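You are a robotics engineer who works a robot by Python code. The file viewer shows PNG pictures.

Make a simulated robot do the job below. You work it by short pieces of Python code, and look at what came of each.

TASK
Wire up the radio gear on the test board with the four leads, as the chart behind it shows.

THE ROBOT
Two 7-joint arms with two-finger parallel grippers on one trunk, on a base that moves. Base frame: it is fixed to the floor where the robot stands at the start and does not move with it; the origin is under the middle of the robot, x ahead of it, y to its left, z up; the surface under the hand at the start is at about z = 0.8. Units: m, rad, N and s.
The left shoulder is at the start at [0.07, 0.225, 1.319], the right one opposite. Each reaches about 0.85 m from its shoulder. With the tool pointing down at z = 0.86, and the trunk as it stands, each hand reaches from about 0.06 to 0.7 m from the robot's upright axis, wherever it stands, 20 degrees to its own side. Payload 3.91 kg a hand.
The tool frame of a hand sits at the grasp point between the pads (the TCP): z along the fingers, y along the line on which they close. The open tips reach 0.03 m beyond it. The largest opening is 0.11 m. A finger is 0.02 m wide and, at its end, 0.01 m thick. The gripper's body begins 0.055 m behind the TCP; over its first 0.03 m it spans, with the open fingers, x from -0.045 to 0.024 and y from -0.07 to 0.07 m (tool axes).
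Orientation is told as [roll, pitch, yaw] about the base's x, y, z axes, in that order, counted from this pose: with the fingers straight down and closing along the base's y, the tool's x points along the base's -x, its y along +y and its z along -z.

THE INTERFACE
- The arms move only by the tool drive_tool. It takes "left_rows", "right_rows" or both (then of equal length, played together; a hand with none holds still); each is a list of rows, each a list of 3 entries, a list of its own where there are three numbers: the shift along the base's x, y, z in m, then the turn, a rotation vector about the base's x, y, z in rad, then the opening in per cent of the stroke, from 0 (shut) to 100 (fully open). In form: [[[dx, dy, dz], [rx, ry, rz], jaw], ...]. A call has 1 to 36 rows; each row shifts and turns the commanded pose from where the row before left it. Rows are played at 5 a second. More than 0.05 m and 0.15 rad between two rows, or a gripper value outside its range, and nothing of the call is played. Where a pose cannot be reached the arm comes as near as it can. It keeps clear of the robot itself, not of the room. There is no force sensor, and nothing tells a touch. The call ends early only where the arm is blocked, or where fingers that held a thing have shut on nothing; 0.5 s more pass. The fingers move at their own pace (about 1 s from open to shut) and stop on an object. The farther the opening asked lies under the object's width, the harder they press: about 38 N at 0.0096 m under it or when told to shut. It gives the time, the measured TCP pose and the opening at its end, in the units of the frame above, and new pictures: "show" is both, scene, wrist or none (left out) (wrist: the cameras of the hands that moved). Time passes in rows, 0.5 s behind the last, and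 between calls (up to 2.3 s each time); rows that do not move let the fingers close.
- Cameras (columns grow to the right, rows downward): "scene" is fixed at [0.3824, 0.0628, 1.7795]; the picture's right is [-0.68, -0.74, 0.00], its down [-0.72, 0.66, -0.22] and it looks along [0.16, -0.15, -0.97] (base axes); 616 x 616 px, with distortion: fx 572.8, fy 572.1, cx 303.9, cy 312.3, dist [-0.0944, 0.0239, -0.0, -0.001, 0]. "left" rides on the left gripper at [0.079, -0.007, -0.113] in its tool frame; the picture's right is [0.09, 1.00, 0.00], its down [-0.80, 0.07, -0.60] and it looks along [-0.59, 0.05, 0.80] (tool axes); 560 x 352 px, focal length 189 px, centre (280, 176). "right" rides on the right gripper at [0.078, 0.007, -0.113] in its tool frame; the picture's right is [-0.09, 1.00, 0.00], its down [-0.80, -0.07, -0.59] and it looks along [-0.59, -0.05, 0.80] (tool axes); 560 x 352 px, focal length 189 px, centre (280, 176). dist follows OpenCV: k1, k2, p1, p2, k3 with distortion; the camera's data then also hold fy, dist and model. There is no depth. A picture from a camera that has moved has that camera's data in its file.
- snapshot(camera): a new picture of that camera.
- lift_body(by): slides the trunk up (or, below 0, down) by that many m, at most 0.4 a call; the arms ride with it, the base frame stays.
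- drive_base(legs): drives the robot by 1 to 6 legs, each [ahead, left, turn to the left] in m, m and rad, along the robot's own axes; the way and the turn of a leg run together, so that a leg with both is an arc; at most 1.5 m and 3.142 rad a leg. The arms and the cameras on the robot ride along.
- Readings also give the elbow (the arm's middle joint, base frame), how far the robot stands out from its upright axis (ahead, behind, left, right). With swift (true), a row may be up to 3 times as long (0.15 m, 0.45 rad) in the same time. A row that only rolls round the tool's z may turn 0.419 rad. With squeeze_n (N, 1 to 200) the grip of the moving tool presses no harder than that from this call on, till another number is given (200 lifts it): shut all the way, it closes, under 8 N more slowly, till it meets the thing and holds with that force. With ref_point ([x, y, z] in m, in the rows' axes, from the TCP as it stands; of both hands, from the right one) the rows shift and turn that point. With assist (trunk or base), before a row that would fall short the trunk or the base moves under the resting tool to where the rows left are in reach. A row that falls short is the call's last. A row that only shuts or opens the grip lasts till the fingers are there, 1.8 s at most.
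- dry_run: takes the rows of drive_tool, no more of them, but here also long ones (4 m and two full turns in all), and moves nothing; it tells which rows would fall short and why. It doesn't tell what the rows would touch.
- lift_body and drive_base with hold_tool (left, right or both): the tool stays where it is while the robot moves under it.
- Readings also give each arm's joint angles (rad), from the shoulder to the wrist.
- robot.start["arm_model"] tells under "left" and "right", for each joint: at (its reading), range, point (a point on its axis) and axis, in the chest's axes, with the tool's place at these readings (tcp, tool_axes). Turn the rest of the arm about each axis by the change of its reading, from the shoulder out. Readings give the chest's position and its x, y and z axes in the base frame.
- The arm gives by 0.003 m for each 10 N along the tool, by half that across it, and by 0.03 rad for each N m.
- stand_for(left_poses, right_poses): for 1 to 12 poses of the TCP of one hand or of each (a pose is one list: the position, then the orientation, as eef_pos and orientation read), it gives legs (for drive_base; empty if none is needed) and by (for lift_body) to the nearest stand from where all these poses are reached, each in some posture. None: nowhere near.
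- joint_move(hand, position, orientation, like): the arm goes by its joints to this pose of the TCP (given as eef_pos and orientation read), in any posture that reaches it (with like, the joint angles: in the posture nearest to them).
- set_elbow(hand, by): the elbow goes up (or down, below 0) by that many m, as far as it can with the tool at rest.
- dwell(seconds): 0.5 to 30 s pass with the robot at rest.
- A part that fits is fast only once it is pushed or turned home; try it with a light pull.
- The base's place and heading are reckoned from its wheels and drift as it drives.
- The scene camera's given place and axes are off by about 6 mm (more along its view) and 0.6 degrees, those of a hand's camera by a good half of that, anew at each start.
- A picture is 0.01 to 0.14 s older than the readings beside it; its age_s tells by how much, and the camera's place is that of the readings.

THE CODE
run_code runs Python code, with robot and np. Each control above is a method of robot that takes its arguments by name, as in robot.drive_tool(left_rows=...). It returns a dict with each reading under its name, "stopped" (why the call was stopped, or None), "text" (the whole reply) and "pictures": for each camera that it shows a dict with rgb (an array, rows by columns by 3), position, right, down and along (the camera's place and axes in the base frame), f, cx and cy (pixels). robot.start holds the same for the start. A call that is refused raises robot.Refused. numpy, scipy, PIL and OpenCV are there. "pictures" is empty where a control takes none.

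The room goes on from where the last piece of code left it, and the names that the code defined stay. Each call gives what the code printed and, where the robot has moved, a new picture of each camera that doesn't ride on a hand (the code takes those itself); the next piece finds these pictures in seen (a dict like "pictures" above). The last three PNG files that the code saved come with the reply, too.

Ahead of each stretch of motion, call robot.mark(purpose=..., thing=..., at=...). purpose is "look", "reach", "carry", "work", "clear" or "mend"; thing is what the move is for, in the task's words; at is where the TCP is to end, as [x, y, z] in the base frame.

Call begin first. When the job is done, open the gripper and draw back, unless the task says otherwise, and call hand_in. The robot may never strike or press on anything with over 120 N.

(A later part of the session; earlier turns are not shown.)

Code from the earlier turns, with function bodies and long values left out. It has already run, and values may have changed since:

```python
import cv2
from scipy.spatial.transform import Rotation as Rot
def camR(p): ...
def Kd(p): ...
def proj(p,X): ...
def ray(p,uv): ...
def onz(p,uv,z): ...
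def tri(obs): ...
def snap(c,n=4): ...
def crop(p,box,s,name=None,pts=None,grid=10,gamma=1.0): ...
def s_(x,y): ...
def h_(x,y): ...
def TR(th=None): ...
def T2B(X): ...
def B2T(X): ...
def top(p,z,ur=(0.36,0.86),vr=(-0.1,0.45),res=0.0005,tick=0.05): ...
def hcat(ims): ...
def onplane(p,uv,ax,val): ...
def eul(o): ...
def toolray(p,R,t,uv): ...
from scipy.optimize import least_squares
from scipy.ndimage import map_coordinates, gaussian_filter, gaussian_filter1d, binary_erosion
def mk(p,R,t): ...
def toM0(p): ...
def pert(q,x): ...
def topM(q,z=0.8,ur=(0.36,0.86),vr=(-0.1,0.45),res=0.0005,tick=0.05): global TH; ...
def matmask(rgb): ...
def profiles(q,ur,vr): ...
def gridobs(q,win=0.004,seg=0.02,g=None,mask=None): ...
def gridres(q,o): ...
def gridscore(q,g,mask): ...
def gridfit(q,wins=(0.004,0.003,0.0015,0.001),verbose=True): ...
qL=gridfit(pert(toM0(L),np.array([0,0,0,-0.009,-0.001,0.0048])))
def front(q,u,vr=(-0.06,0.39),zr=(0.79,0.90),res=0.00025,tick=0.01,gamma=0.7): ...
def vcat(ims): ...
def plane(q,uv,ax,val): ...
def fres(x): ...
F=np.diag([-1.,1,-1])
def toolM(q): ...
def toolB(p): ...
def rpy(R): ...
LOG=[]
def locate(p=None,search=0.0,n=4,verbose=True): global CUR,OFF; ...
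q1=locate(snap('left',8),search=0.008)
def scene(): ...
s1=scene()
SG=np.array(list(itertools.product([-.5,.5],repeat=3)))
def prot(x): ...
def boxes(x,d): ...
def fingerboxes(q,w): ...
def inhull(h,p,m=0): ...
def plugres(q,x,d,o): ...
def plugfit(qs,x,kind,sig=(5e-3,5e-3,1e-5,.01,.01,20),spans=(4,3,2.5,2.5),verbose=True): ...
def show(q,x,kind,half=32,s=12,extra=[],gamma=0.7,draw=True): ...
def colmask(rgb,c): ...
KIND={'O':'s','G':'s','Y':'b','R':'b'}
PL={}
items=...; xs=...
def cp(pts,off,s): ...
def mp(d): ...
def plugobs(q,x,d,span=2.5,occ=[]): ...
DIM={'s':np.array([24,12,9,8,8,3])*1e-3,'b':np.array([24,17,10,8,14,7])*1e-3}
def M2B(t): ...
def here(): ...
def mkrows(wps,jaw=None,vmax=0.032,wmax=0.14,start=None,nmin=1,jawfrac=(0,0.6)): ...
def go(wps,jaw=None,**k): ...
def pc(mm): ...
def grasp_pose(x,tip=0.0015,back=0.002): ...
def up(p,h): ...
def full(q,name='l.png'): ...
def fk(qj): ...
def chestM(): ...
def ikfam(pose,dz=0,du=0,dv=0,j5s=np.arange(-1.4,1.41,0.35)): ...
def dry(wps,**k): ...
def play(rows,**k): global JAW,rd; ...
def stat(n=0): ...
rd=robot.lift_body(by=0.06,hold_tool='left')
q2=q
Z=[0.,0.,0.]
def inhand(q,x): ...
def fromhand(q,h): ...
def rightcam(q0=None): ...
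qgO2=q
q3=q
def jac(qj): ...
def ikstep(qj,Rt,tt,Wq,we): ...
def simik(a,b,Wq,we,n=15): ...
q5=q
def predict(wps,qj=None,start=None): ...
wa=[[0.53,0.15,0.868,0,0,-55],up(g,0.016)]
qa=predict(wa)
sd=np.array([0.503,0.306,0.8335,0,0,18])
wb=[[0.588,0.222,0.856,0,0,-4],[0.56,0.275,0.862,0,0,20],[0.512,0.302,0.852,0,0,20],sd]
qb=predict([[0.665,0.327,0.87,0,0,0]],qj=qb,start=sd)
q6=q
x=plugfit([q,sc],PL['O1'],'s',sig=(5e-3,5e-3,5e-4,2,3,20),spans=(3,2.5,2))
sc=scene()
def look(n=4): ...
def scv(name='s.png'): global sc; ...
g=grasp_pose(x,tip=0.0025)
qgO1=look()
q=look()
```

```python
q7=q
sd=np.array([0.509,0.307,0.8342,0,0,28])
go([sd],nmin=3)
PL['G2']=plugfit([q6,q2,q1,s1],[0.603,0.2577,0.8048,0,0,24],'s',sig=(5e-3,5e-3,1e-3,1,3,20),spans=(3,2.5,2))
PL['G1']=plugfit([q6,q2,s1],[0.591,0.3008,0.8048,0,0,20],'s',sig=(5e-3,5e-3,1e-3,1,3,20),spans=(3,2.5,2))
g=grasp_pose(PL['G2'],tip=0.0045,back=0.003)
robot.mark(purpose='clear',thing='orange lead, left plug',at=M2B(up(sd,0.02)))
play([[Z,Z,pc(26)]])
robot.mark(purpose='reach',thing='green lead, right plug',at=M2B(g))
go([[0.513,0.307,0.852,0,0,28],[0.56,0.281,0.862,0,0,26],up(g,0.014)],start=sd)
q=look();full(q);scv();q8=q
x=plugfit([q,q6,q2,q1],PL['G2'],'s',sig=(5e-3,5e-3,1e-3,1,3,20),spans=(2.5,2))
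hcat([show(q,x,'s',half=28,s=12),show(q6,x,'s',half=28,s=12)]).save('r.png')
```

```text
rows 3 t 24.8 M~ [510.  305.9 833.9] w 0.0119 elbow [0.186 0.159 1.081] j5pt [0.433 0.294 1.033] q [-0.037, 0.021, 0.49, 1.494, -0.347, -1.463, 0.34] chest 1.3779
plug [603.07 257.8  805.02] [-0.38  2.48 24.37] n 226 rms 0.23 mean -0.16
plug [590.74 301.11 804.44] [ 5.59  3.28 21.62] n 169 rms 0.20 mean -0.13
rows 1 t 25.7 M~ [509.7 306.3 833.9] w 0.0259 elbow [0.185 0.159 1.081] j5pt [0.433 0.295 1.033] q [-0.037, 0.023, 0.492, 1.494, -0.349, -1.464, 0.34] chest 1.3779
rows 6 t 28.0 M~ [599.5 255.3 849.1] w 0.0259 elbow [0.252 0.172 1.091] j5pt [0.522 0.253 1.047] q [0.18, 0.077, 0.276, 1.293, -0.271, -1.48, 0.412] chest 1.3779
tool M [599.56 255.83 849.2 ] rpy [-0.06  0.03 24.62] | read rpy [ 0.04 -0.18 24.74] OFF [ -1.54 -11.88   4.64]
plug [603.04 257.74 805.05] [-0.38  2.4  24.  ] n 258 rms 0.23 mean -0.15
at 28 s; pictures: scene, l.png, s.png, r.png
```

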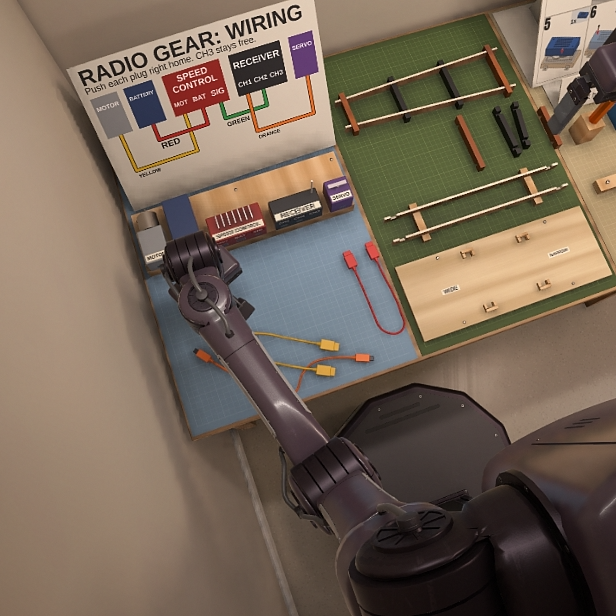

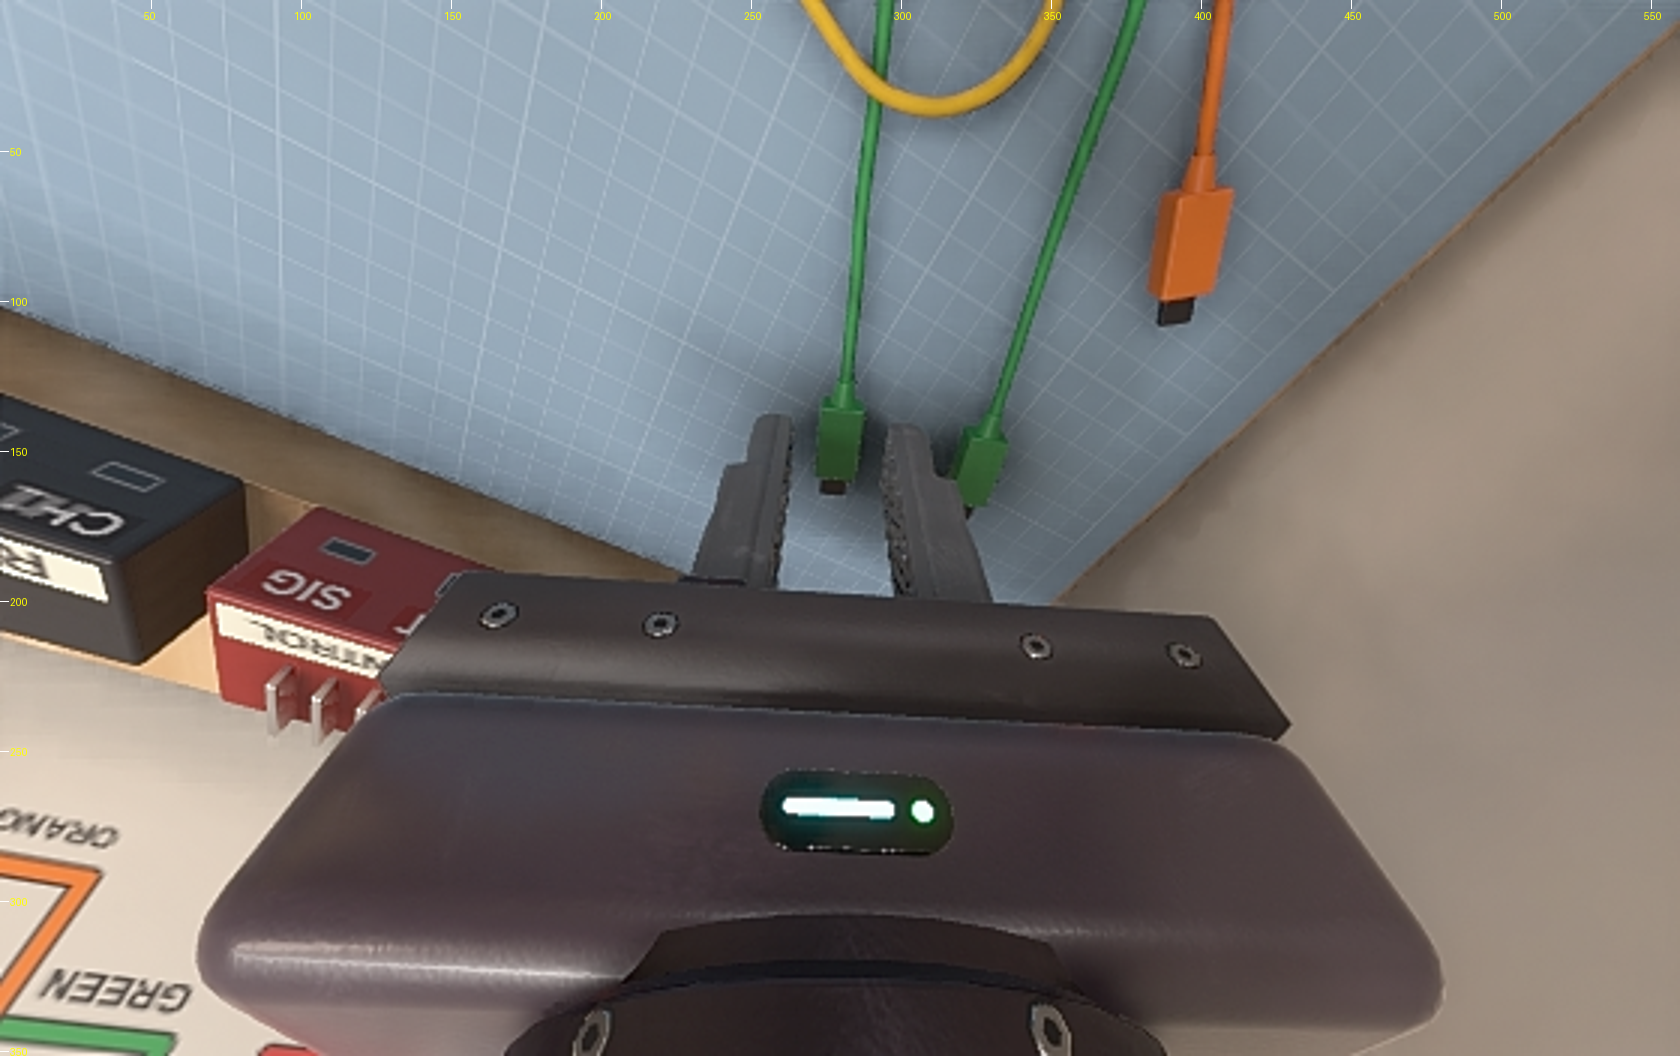

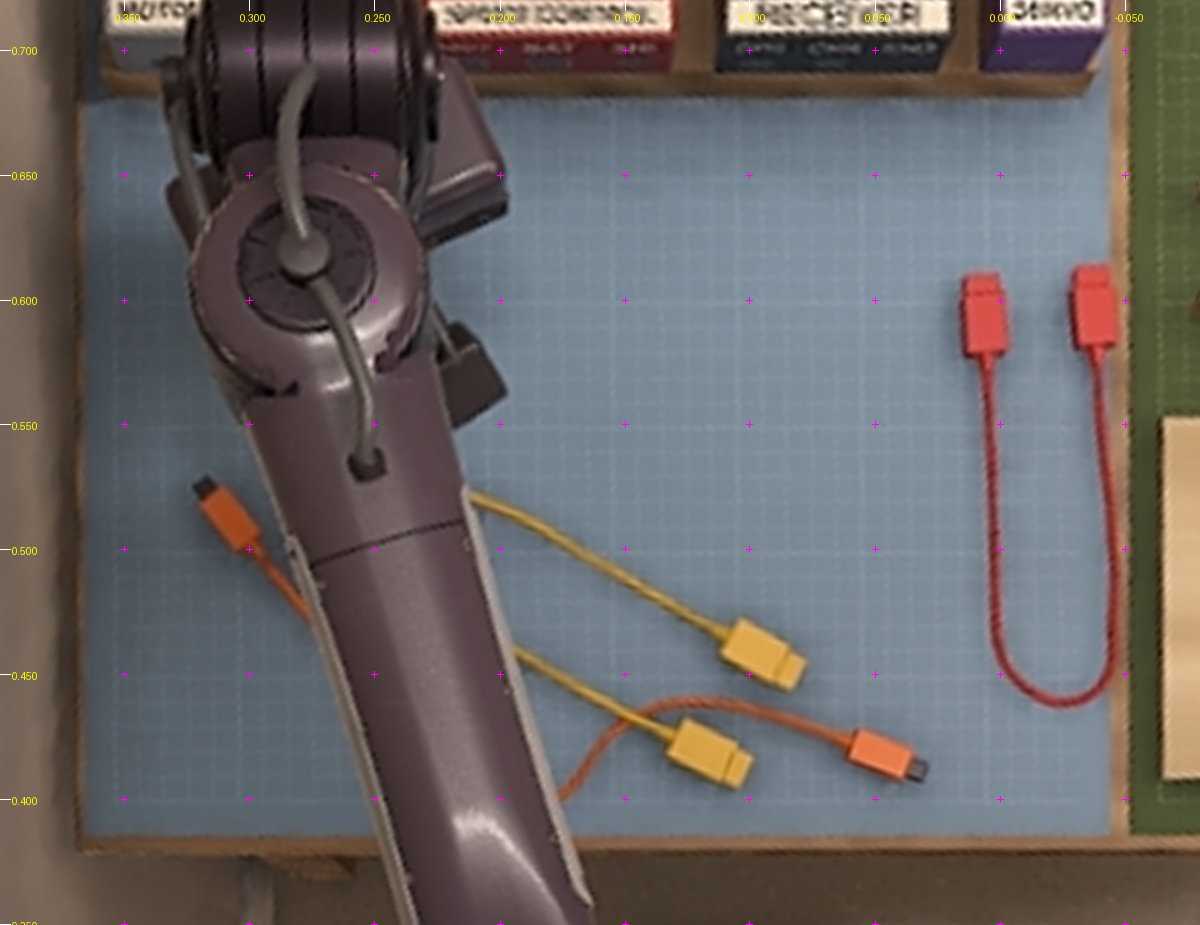

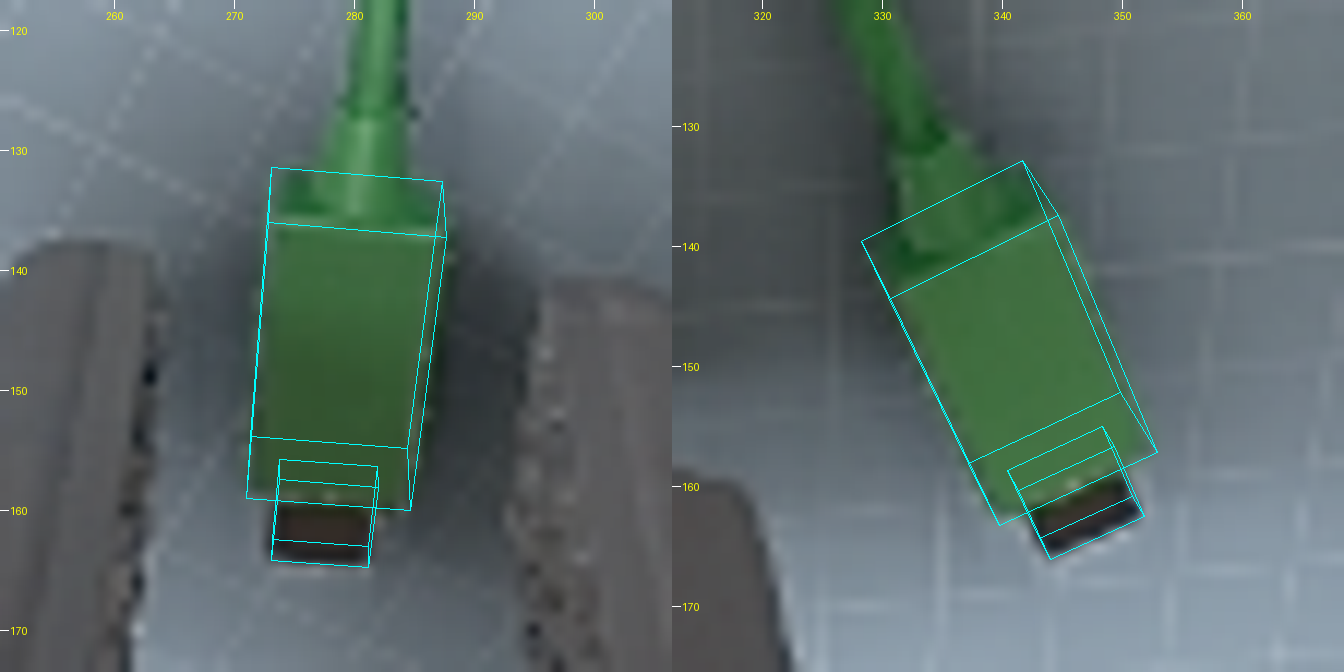

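```python
from scipy.special import ndtr
qL['tool']=toolM(qL);qL['w']=0.11;q1['w']=0.11;q2['w']=0.03
BODY=np.array([(465,568),(1215,612),(1294,722),(1450,990),(1350,1056),(250,1056),(193,940),(376,680)])/3-.5
def freemask(q,held=None):
    m=np.ones(q['rgb'].shape[:2],np.uint8)
    if 'tool' not in q: return m>0
    cv2.fillConvexPoly(m,BODY.round().astype(np.int32),0)
    R,t=q['tool'];w=q['w']
    bs=fingerboxes(q,w)+[(SG*[0.022,0.018,0.07]+[0,s*(w/2+.009),-0.025])@R.T+t for s in (-1,1)]+q.get('occ',[])
    for b in bs: cv2.fillConvexPoly(m,cv2.convexHull(proj(q,b).round().astype(np.int32)),0)
    return binary_erosion(m>0,iterations=1,border_value=1)
SOCK={'MOTOR':(.327,'b'),'BATTERY':(.2695,'b'),'MOT':(.213,'b'),'BAT':(.181,'b'),'SIG':(.149,'s'),'CH1':(.101,'s'),'CH2':(.073,'s'),'SERVO':(-.007,'s')}
SP={k:np.array([.680,v[0],.843]) for k,v in SOCK.items()}
SD={'s':np.array([11.5,6.5,8.8,3.8])*1e-3,'b':np.array([17.5,10.5,14.8,7.8])*1e-3}
def rect(c,w,h): return c+np.array([[0,-w,-h],[0,w,-h],[0,w,h],[0,-w,h]])/2
def cover(P,px,sg):
    c=P.mean(0);D=[]
    for i in range(4):
        t=P[i]-P[i-1];n=np.array([t[1],-t[0]])/np.linalg.norm(t);n*=np.sign(n@(c-P[i]));D.append(ndtr((px-P[i])@n/sg))
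    return (D[0]+D[2]-1)*(D[1]+D[3]-1)
def sockpix(q,nm,need=0.97):
    d=SD[SOCK[nm][1]];P=proj(q,rect(SP[nm],d[0]+.006,d[1]+.006));H,W=q['rgb'].shape[:2]
    if P.min()<-2 or P[:,0].max()>W+1 or P[:,1].max()>H: return None
    m=np.zeros((H,W),np.uint8);cv2.fillConvexPoly(m,P.round().astype(np.int32),1)
    k=(m>0)&freemask(q)
    if k.sum()<need*m.sum(): return None
    y,x=np.nonzero(k);return np.c_[x,y].astype(float),q['rgb'][y,x].astype(float)
def sockres(q,c,d,o,sg=0.55,sh=(0,0)):
    px,I=o;px=px-sh;A=np.c_[np.ones(len(px)),px-px.mean(0),cover(proj(q,rect(c,d[0],d[1])),px,sg),cover(proj(q,rect(c,d[2],d[3])),px,sg)]
    return (A@np.linalg.lstsq(A,I,rcond=None)[0]-I).ravel()
def sockuv(q,nm,need=0.97):
    o=sockpix(q,nm,need)
    if o is None: return None
    d=SD[SOCK[nm][1]]
    r=min((least_squares(lambda y:sockres(q,SP[nm],d,o,sh=y),s0) for s0 in [(0.,0.),(.8,.8),(-.8,-.8)]),key=lambda r:r.cost)
    return proj(q,SP[nm])[0]+r.x
VIEWS=[qL,q1,q2,LOG[3],qgO2,q3,q6,qgO1,q7,q8]
SO={}
for nm in SOCK:
    ob=[(q_,sockuv(q_,nm,0.85)) for q_ in VIEWS];ob=[o for o in ob if o[1] is not None];SO[nm]=ob
    if len(ob)>1:
        X,e=tri(ob);print(nm,len(ob),(X*1e3).round(2),np.array(e).tolist())
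    print('   on u=.680',[(plane(q_,uv,0,0.680)[0,1:]*1e3).round(1).tolist() for q_,uv in ob])
for nm in ('SIG','CH1','BAT'):
    os=[(q_,sockpix(q_,nm)) for q_ in VIEWS];os=[o for o in os if o[1] is not None];d=SD[SOCK[nm][1]]
    r=least_squares(lambda y:np.concatenate([sockres(q_,SP[nm],y[:4]*1e-3,o,y[4],y[5+2*i:7+2*i]) for i,(q_,o) in enumerate(os)]),np.r_[d*1e3,.55,np.zeros(2*len(os))]);print(nm,r.x[:5])
items=[('G2',x,[q8,q6,q2,q1,qgO1,qgO2]),('G1',PL['G1'],[q6,q2,qgO1,qgO2]),('O2',PL['O2'],[qL,q1,LOG[3]]),('O1a',np.array([.5861,.206,.8056,0,6,-22]),[q1,q2,LOG[3]])]
xs=[np.array(i[1]) for i in items];d=DIM['s'].copy()
for it in range(3):
    os=[[plugobs(q_,x_,d,2.5,fingerboxes(q_,q_['w'])) for q_ in i[2]] for x_,i in zip(xs,items)]
    sc6=np.array([1e-3]*3+[1]*3)
    def un(y): return d+y[:6]*1e-3,[x_+y[6+6*i:12+6*i]*sc6 for i,x_ in enumerate(xs)]
    def f(y):
        dd,xx=un(y);return np.concatenate([plugres(q_,x_,dd,o) for x_,i,oo in zip(xx,items,os) for q_,o in zip(i[2],oo)]+[y*.05,np.array(xx)[:,3]])
    r=least_squares(f,np.zeros(6+6*len(xs)),loss='soft_l1',f_scale=.2);d,xs=un(r.x)
print(d*1e3,r.fun.std());print((np.array(xs)/sc6).round(2))
vcat([front(q3,0.680,vr=(0.06,0.2),zr=(0.825,0.86),res=0.0001),front(q8,0.680,vr=(0.06,0.2),zr=(0.825,0.86),res=0.0001),front(q7,0.680,vr=(0.06,0.2),zr=(0.825,0.86),res=0.0001)]).save('l.png')
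```

```text
MOTOR 3 [679.94 326.29 842.88] [[0.0, 0.0], [-0.0, -0.0], [-0.0, -0.0]]
   on u=.680 [[326.3, 842.8], [326.4, 842.9], [326.3, 842.9]]
   on u=.680 [[269.5, 842.6]]
   on u=.680 [[213.4, 842.7]]
   on u=.680 [[181.4, 842.7]]
SIG 4 [679.82 149.15 842.93] [[0.0, -0.0], [-0.0, -0.0], [-0.0, 0.0], [-0.0, 0.0]]
   on u=.680 [[149.1, 842.9], [149.1, 842.8], [149.1, 842.8], [149.1, 842.8]]
CH1 3 [679.81 101.17 842.92] [[-0.0, -0.0], [0.0, -0.0], [-0.0, 0.0]]
   on u=.680 [[101.1, 842.9], [101.1, 842.8], [101.0, 842.7]]
   on u=.680 []
   on u=.680 [[-7.1, 842.8]]
SIG [10.9016  5.6572  9.6612  3.8503  0.3155]
CH1 [10.6813  5.2457  9.9977  4.2478  0.4162]
Traceback (most recent call last):
  File "code32", line 47, in <module>
    r=least_squares(lambda y:np.concatenate([sockres(q_,SP[nm],y[:4]*1e-3,o,y[4],y[5+2*i:7+2*i]) for i,(q_,o) in enumerate(os)]),np.r_[d*1e3,.55,np.zeros(2*len(os))]);print(nm,r.x[:5])
  File "code32", line 47, in <lambda>
    r=least_squares(lambda y:np.concatenate([sockres(q_,SP[nm],y[:4]*1e-3,o,y[4],y[5+2*i:7+2*i]) for i,(q_,o) in enumerate(os)]),np.r_[d*1e3,.55,np.zeros(2*len(os))]);print(nm,r.x[:5])
                             ~~~~~~~~~~~~~~^^^^^^^^^^^^^^^^^^^^^^^^^^^^^^^^^^^^^^^^^^^^^^^^^^^^^^^^^^^^^^^^^^^^^^^^^^^^^^^^^^^^^
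ValueError: need at least one array to concatenate
at 28 s; pictures: none, as the robot has not moved
```

```python
for k,v in dict(MOTOR=326.2,BATTERY=269.15,MOT=213.15,BAT=181.15,SIG=149.15,CH1=101.15,CH2=73.15,SERVO=-6.95).items(): SP[k]=np.array([679.83,v,842.92])*1e-3
SD['s']=np.array([10.9,5.5,9.7,4.0])*1e-3
items=[('G2',x,[q8,q6,q2,q1,qgO1,qgO2]),('G1',PL['G1'],[q6,q2,qgO1,qgO2]),('O2',PL['O2'],[qL,q1,LOG[3]]),('O1a',np.array([.5861,.206,.8056,0,6,-22]),[q1,q2,LOG[3]])]
xs=[np.array(i[1]) for i in items];d=DIM['s'].copy()
for it in range(3):
    os=[[plugobs(q_,x_,d,2.5,fingerboxes(q_,q_['w'])) for q_ in i[2]] for x_,i in zip(xs,items)]
    sc6=np.array([1e-3]*3+[1]*3)
    def un(y): return d+y[:6]*1e-3,[x_+y[6+6*i:12+6*i]*sc6 for i,x_ in enumerate(xs)]
    def f(y):
        dd,xx=un(y);return np.concatenate([plugres(q_,x_,dd,o) for x_,i,oo in zip(xx,items,os) for q_,o in zip(i[2],oo)]+[y*.05,np.array(xx)[:,3]])
    r=least_squares(f,np.zeros(6+6*len(xs)),loss='soft_l1',f_scale=.2);d,xs=un(r.x)
print(d*1e3,r.fun.std());print((np.array(xs)/sc6).round(2))
vcat([front(q3,0.680,vr=(0.06,0.2),zr=(0.825,0.86),res=0.0001),front(q8,0.680,vr=(0.06,0.2),zr=(0.825,0.86),res=0.0001),front(q7,0.680,vr=(0.06,0.2),zr=(0.825,0.86),res=0.0001)]).save('l.png')
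hcat([crop(q3,(425,10,480,75),14),crop(q8,(370,45,425,115),14)]).save('r.png')
```

```text
[23.3654 12.2643  9.0404  8.0176  7.8288  2.6459] 0.19932075569981003
[[603.16 257.91 805.05  -0.21   1.51  23.4 ]
 [590.71 301.14 804.51   0.14   1.63  20.47]
 [574.5  163.85 805.7   -3.49   1.76 -15.32]
 [586.14 205.75 805.93  -0.06   5.5  -22.39]]
at 28 s; pictures: l.png, r.png
```

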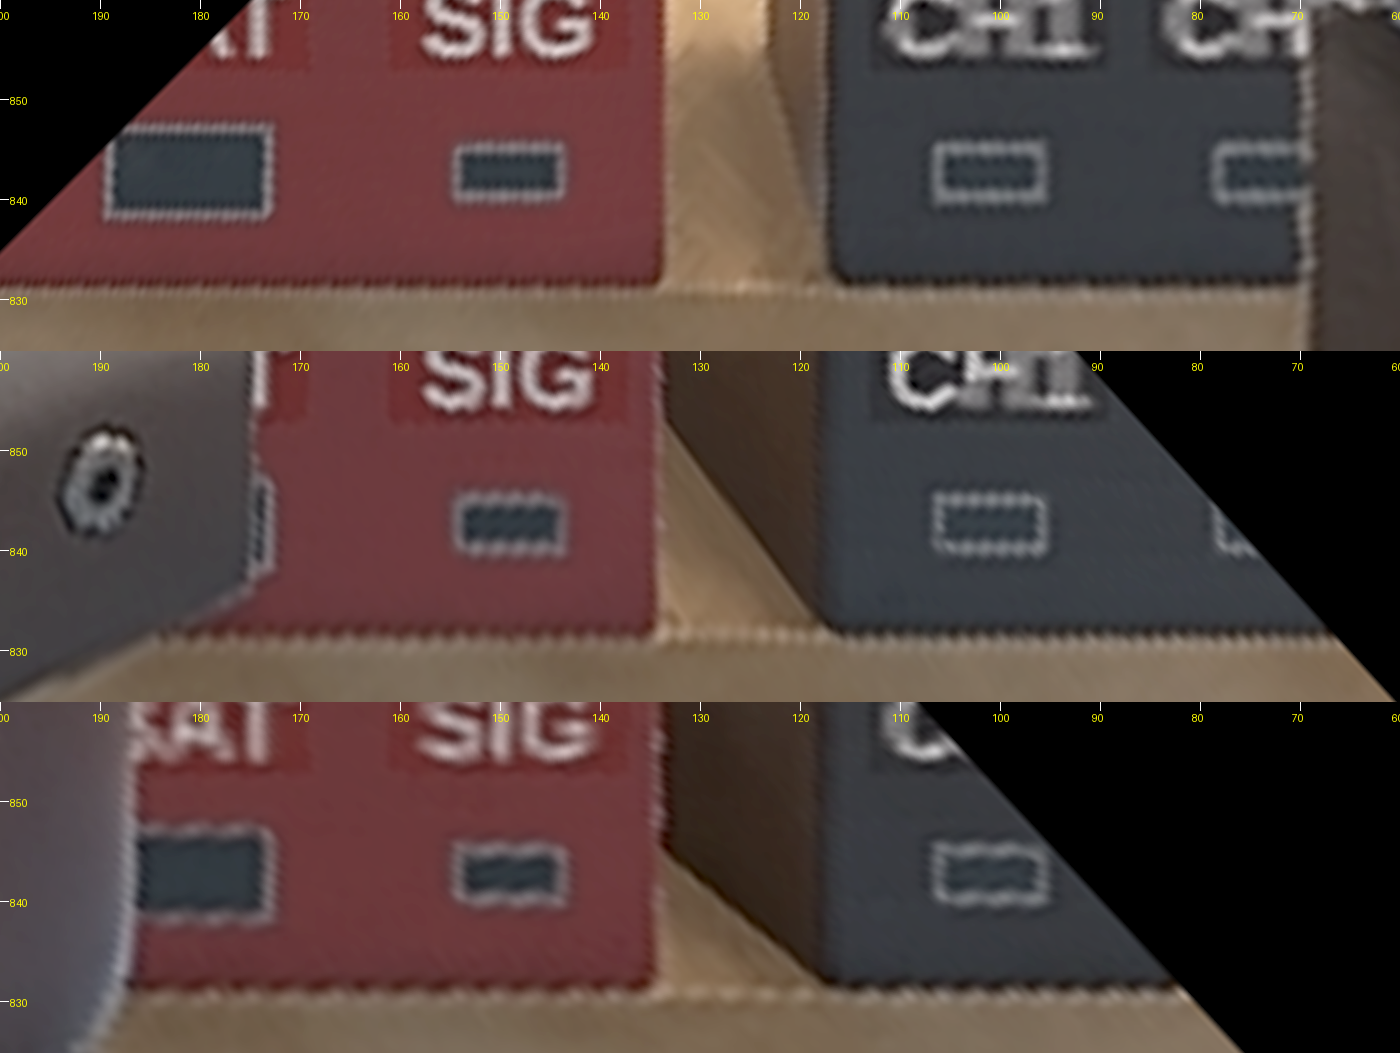

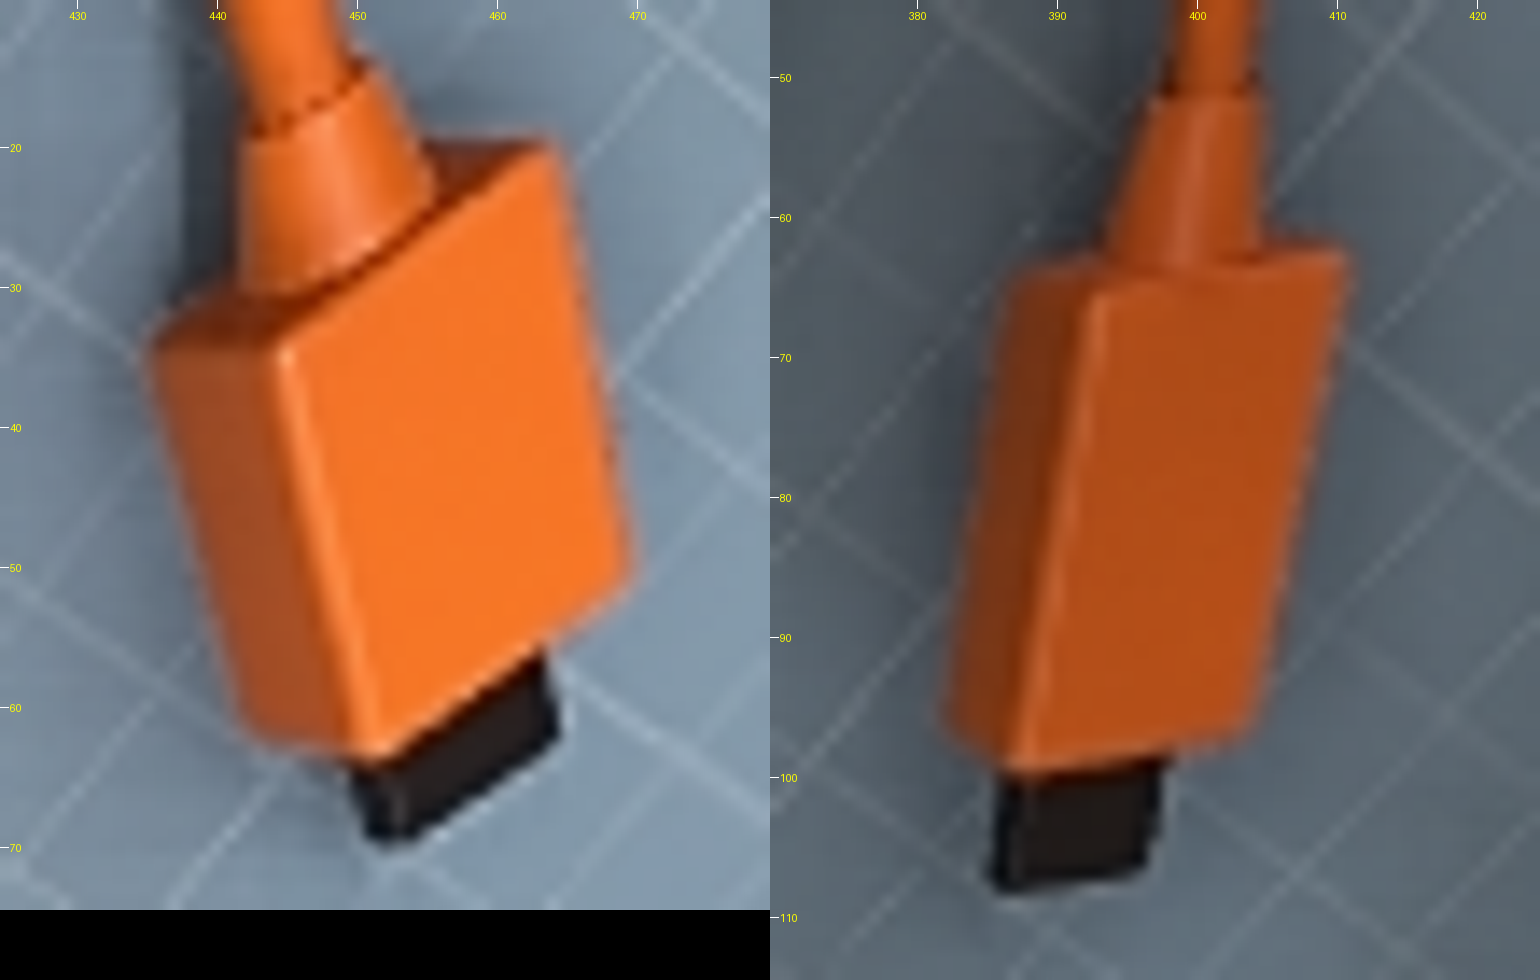

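```python
DIM['s']=np.array([23.5,12.3,9,8,7.85,2.7])*1e-3
def tip(x,kind): d=DIM[kind];return x[:3]+prot(x)@[d[0]/2+d[3],0,0]
def partfit(qs,x,kind,k):
    d=DIM[kind];x=np.array(x)
    for it in range(2):
        os=[plugobs(q_,x,d,2.0,fingerboxes(q_,q_['w']) if 'w' in q_ else []) for q_ in qs];os=[o[o[:,0]==k] if len(o) else o for o in os]
        r=least_squares(lambda y:np.concatenate([plugres(q_,x+np.r_[y[:3]*1e-3,0,0,0],d,o)-y[3] for q_,o in zip(qs,os)]),np.zeros(4),loss='soft_l1',f_scale=.2)
        x[:3]+=r.x[:3]*1e-3
    print('  part',k,'centre' if k==0 else 'tip',((x[:3] if k==0 else tip(x,kind))*1e3).round(2),'bias %.2f'%r.x[3],'n',len(r.fun),'sd %.2f'%r.fun.std(),'sig',(np.sqrt(np.diag(np.linalg.pinv(r.jac.T@r.jac)))*r.fun.std()).round(2))
for (n,_,qs),x_ in zip(items,xs):
    print(n);partfit(qs,x_,'s',0);partfit(qs,x_,'s',1)
PL['G2'],PL['G1']=xs[:2]
PL['O2']=plugfit([q5,sc],[.418,.048,.8047,0,0,-112],'s');
PL['O1']=plugfit([q8,sc],[.511,.308,.8047,0,0,33],'s',sig=(5e-3,5e-3,1e-3,1,3,20))
```

```text
G2
  part 0 centre [603.16 257.92 805.06] bias -0.02 n 324 sd 0.13 sig [0.02 0.02 0.02 0.01]
  part 1 tip [621.14 265.58 804.77] bias -0.08 n 48 sd 0.13 sig [0.11 0.13 0.1  0.06]
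G1
  part 0 centre [590.61 301.02 804.65] bias -0.02 n 248 sd 0.08 sig [0.03 0.03 0.04 0.01]
  part 1 tip [608.58 307.19 804.83] bias 0.02 n 36 sd 0.07 sig [0.09 0.1  0.11 0.04]
O2
  part 0 centre [574.45 163.86 805.7 ] bias 0.04 n 177 sd 0.10 sig [0.02 0.01 0.02 0.01]
  part 1 tip [593.24 158.74 804.65] bias 0.35 n 29 sd 0.18 sig [0.09 0.08 0.11 0.06]
O1a
  part 0 centre [586.06 205.74 805.99] bias 0.01 n 196 sd 0.11 sig [0.02 0.02 0.03 0.01]
  part 1 tip [604.2  198.11 803.76] bias 0.29 n 31 sd 0.21 sig [0.14 0.15 0.19 0.06]
plug [417.45  47.75 804.7 ] [  -0.      0.   -111.24] n 84 rms 0.32 mean 0.15
plug [512.08 307.54 805.28] [-0.25  0.79 39.05] n 129 rms 0.11 mean 0.06
at 28 s; pictures: none, as the robot has not moved
```

```python
PL['G2'][2]=.805;PL['G2'][3:5]=[0,0.6];PL['G1'][2]=.80475;PL['G1'][3:5]=0
def grab(nm,tipz=0.0045,back=0.003,pitch=0):
    global QG,HH,KD
    x=PL[nm];KD=KIND[nm[0]];g=grasp_pose(x,tip=tipz,back=back)
    play(mkrows([g],nmin=3)[0]+[[Z,Z,0.]])
    QG=look();h=inhand(QG,x);print('expected in hand',(h[:3]*1e3).round(2),h[3:].round(2))
    h[1]=0;h[3]=0;h[5]=0
    xg=plugfit([QG],fromhand(QG,h),KD,sig=(2e-3,2e-3,1e-5,.01,.01,1.5),spans=(2.5,2,2))
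    HH=inhand(QG,xg);print('in hand',(HH[:3]*1e3).round(2),HH[3:].round(2),'tip',(tip(HH,KD)*1e3).round(2))
    hcat([show(QG,xg,KD,half=28,s=14),show(QG,xg,KD,half=28,s=14,draw=False)]).save('r.png')
grab('G2')
```

```text
rows 4 t 29.6 M~ [601.  255.9 834.2] w 0.0117 elbow [0.255 0.177 1.094] j5pt [0.524 0.256 1.037] q [0.194, 0.093, 0.26, 1.229, -0.272, -1.436, 0.396] chest 1.3779
tool M [600.93 256.24 834.18] rpy [ 0.07  0.29 23.06] | read rpy [ 0.13  0.15 23.34] OFF [ -1.49 -13.08   3.26]
expected in hand [  2.85   0.63 -29.17] [-0.07  0.31  0.33]
plug [603.12 257.24 805.  ] [ 0.07  0.6  23.11] n 22 rms 0.29 mean 0.07
in hand [  2.55   0.03 -29.17] [-0.    0.31  0.05] tip [ 22.29   0.04 -29.28]
at 30 s; pictures: scene, r.png
```

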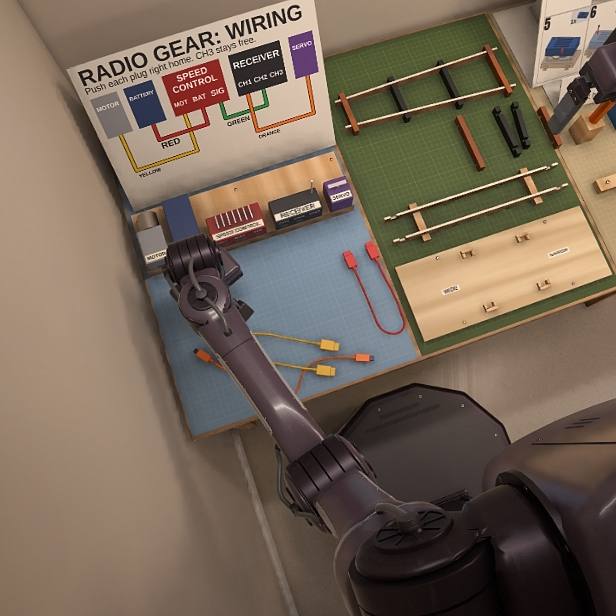

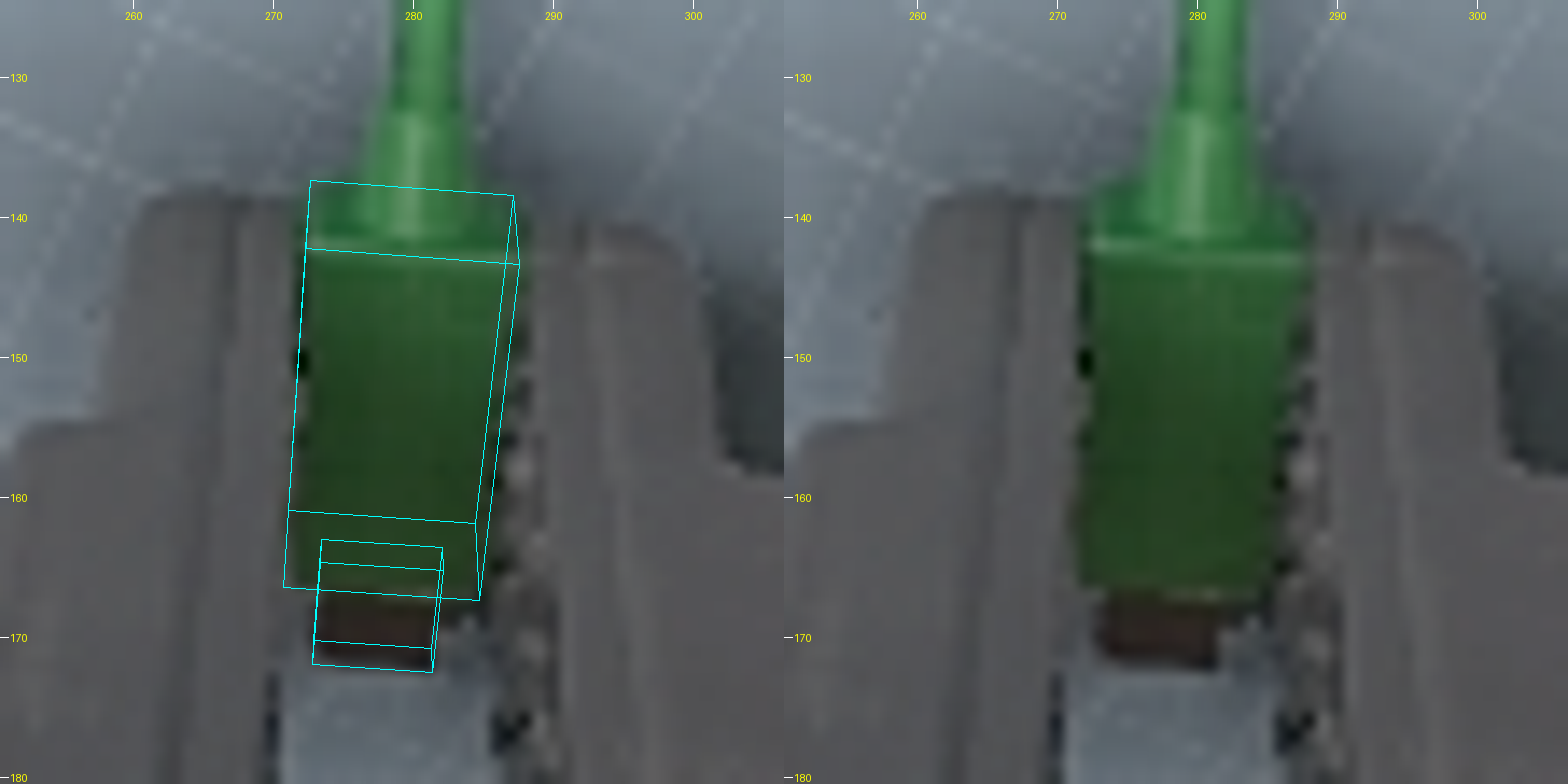

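```python
def sockpose(nm,gap,roll=0):
    G=Rot.from_euler('x',roll,degrees=True).as_matrix()@prot(HH).T
    t=SP[nm]-[gap,0,0]-G@tip(HH,KD)
    return np.r_[t,Rot.from_matrix(G).as_euler('xyz',degrees=True)]
def report(nm,q=None,pic=True):
    q=CUR if q is None else q
    x=fromhand(q,HH);q['occ']=boxes(x,DIM[KD])
    print('tip-socket mm',((tip(x,KD)-SP[nm])*1e3).round(2),'plug rpy',x[3:].round(2))
    if pic:
        d=SD[KD];hcat([show(q,x,KD,half=36,s=11,extra=[rect(SP[nm],d[2],d[3])],gamma=0.55),show(q,x,KD,half=36,s=11,draw=False,gamma=0.55)]).save('r.png')
    return tip(x,KD)-SP[nm]
pre=sockpose('CH2',0.005)
wps=[[0.618,0.250,0.852,0,0,12],[0.634,0.19,0.868,0,0,-8],[0.640,0.10,0.872,0,0,-5],pre]
dry(wps);predict(wps)
robot.mark(purpose='carry',thing='green lead to receiver CH2',at=M2B(pre))
go(wps,vmax=0.026)
q=look(6);report('CH2');full(q);scv()
```

```text
7 every row is in reach
pred [ 0.35 -0.02 -0.12  1.15 -0.29 -1.49  0.4 ] elbow [0.301 0.135 1.107] j5pt [0.583 0.103 1.067] vmin [0.135 0.103] vmax [0.179 0.257]
rows 12 t 33.1 M~ [651.9  73.3 873.3] w 0.0117 elbow [0.296 0.136 1.106] j5pt [0.577 0.102 1.07 ] q [0.33, -0.017, -0.129, 1.187, -0.274, -1.496, 0.396] chest 1.3796
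tool M [651.54  74.1  873.  ] rpy [ 0.05 -0.86 -0.2 ] | read rpy [ 0.12 -1.09  0.03] OFF [ -3.16 -11.84   4.17]
tip-socket mm [-5.55  0.93  1.15] plug rpy [ 0.05 -0.55 -0.15]
at 33 s; pictures: scene, r.png, l.png, s.png
```

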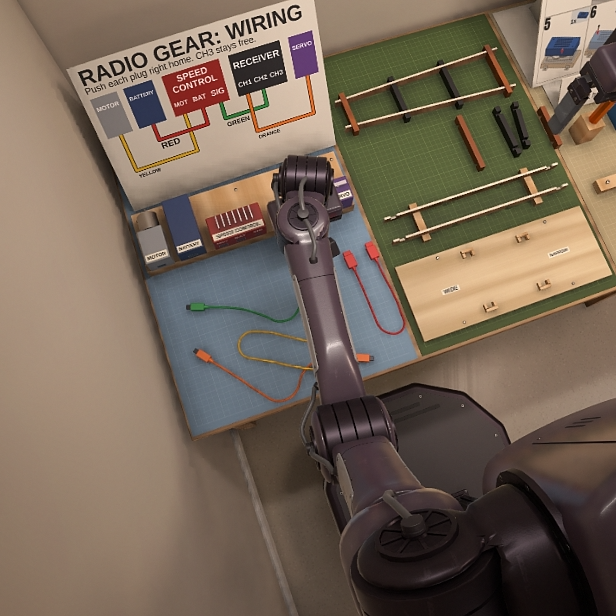

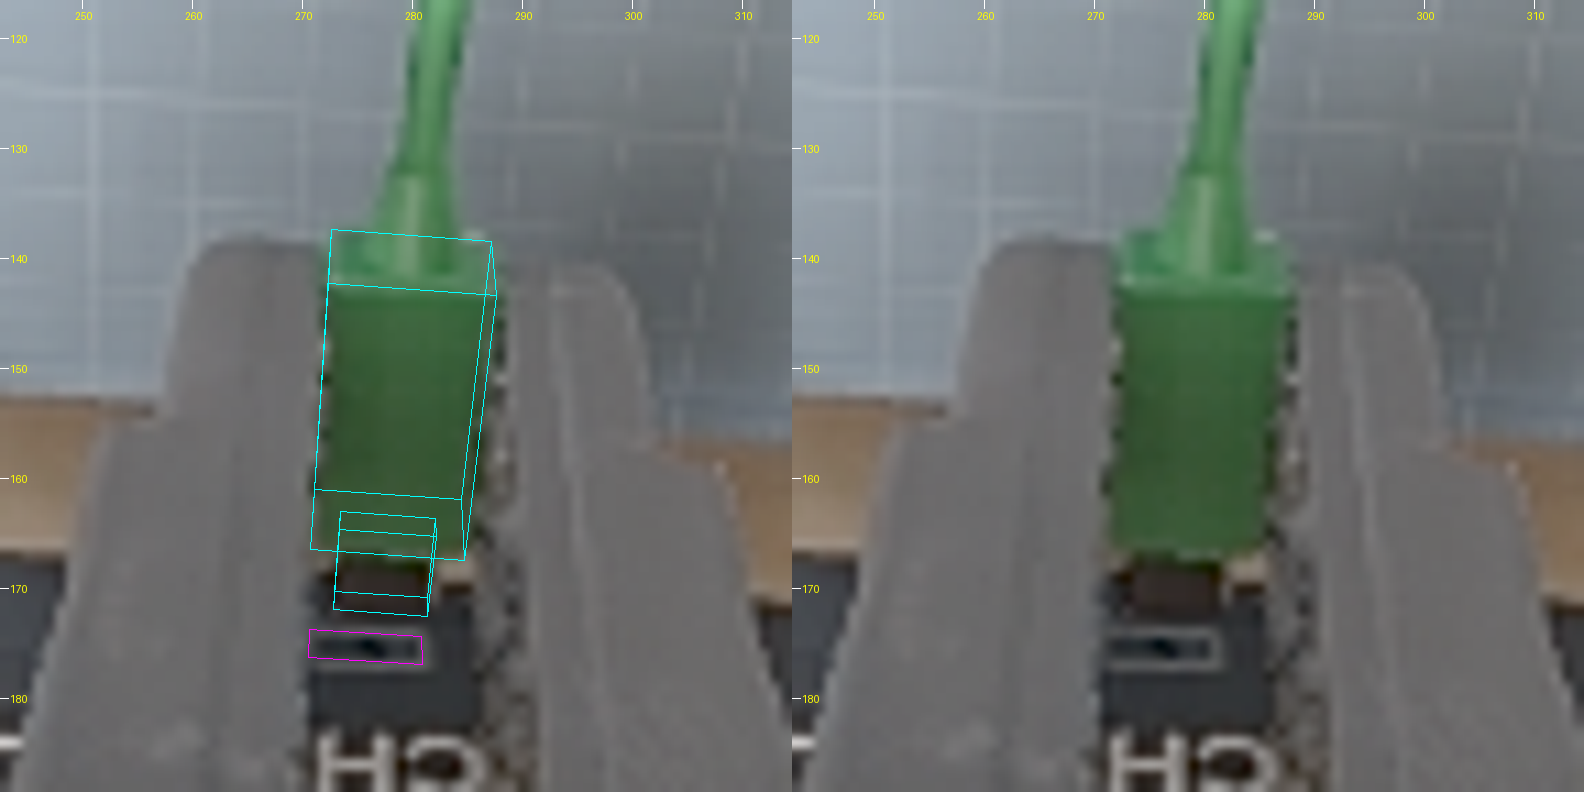

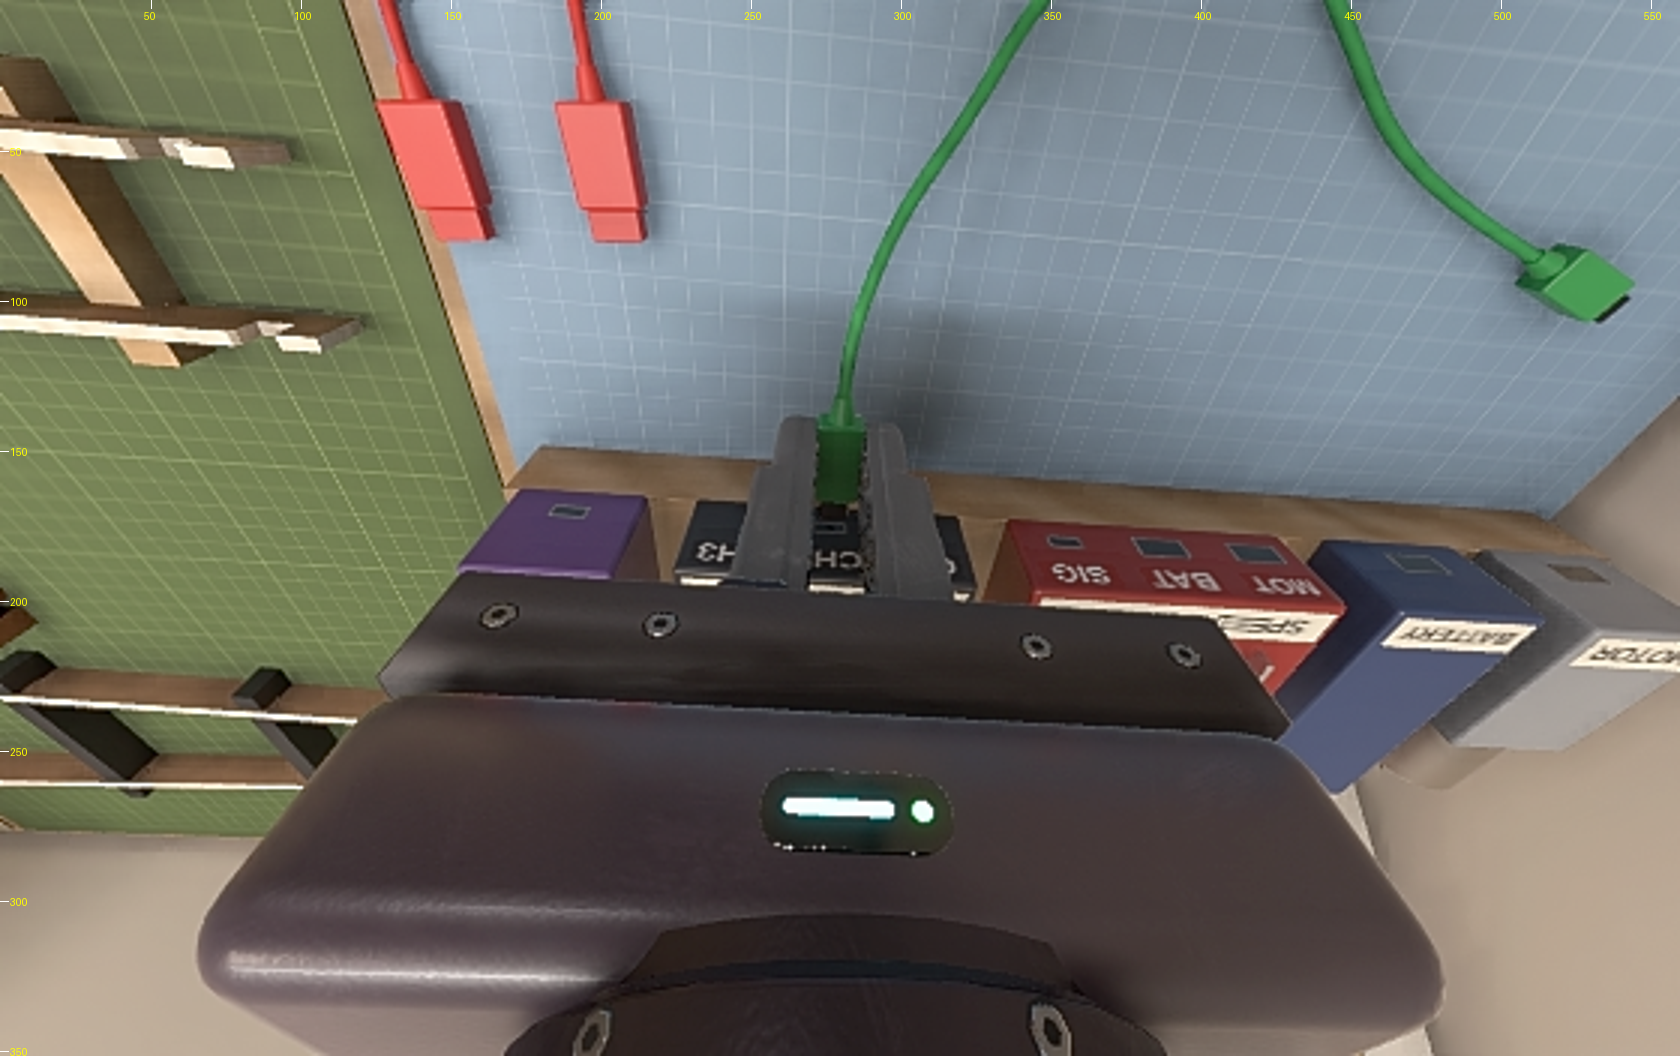

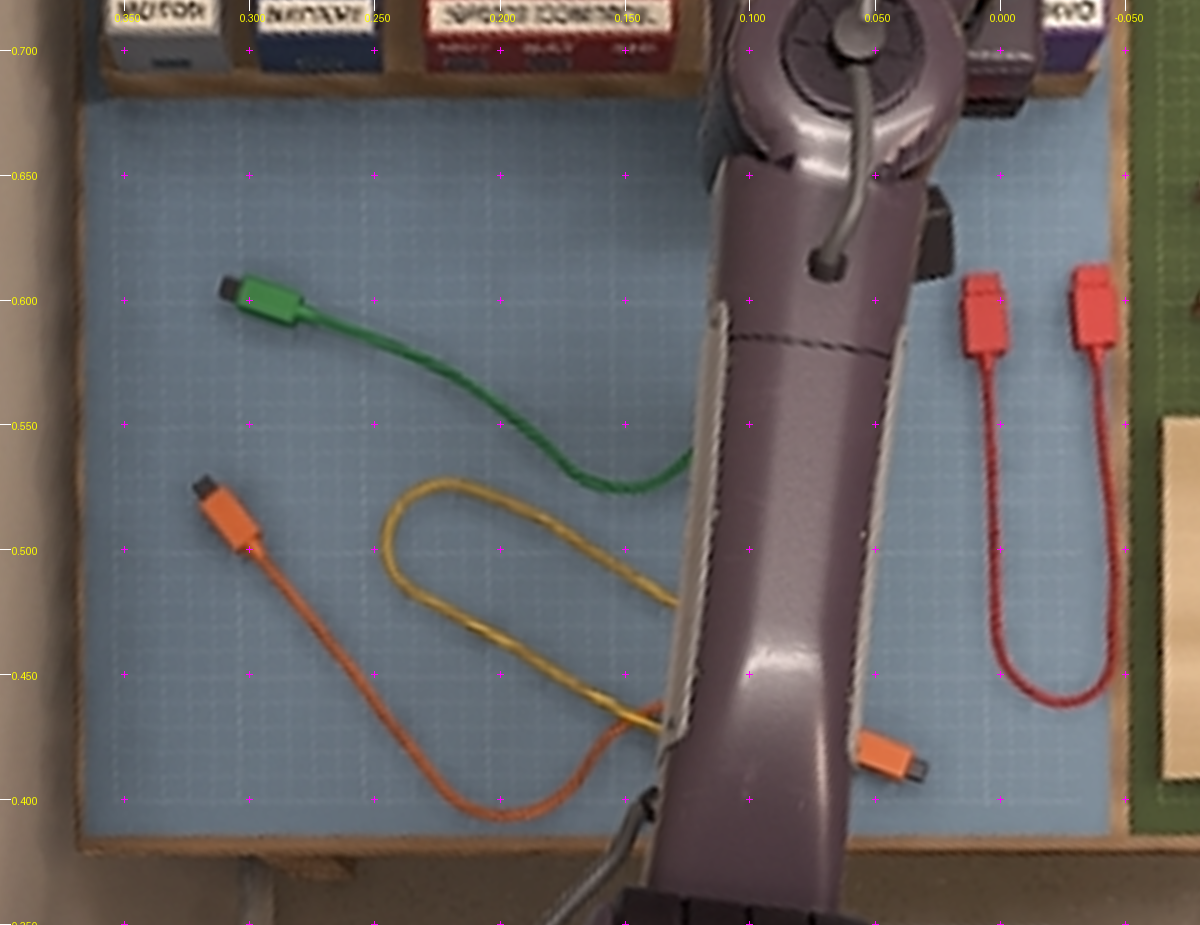

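```python
SD['b']=np.array([17,9.6,15.4,7.9])*1e-3
def checks(q):
    for nm in SOCK:
        uv=sockuv(q,nm,0.9)
        if uv is not None: print('  ',nm,((plane(q,uv,0,SP[nm][0])[0]-SP[nm])[1:]*1e3).round(2),end='')
    print()
checks(q);q9=q
go([sockpose('CH2',0.0015)],nmin=3)
q=look(6);report('CH2');checks(q)
```

```text
MOTOR [0.06 0.04]   BATTERY [ 0.11 -0.05]   MOT [ 0.08 -0.03]   BAT [ 0.1  -0.02]   SIG [0.1  0.13]   SERVO [ 0.09 -0.02]
rows 3 t 33.9 M~ [655.5  72.9 872.4] w 0.0117 elbow [0.301 0.135 1.11 ] j5pt [0.582 0.102 1.07 ] q [0.356, -0.024, -0.122, 1.147, -0.271, -1.494, 0.394] chest 1.3796
tool M [656.11  73.56 871.25] rpy [-0.17 -0.05  0.32] | read rpy [-0.08 -0.17  0.51] OFF [ -2.62 -11.95   4.22]
tip-socket mm [-1.4   0.49 -0.93] plug rpy [-0.17  0.26  0.37]
   MOTOR [-0.01  0.03]   BATTERY [0.07 0.01]   MOT [0.12 0.01]   BAT [ 0.11 -0.01]   SIG [ 0.19 -0.04]   SERVO [ 0.05 -0.13]
at 34 s; pictures: scene, r.png
```

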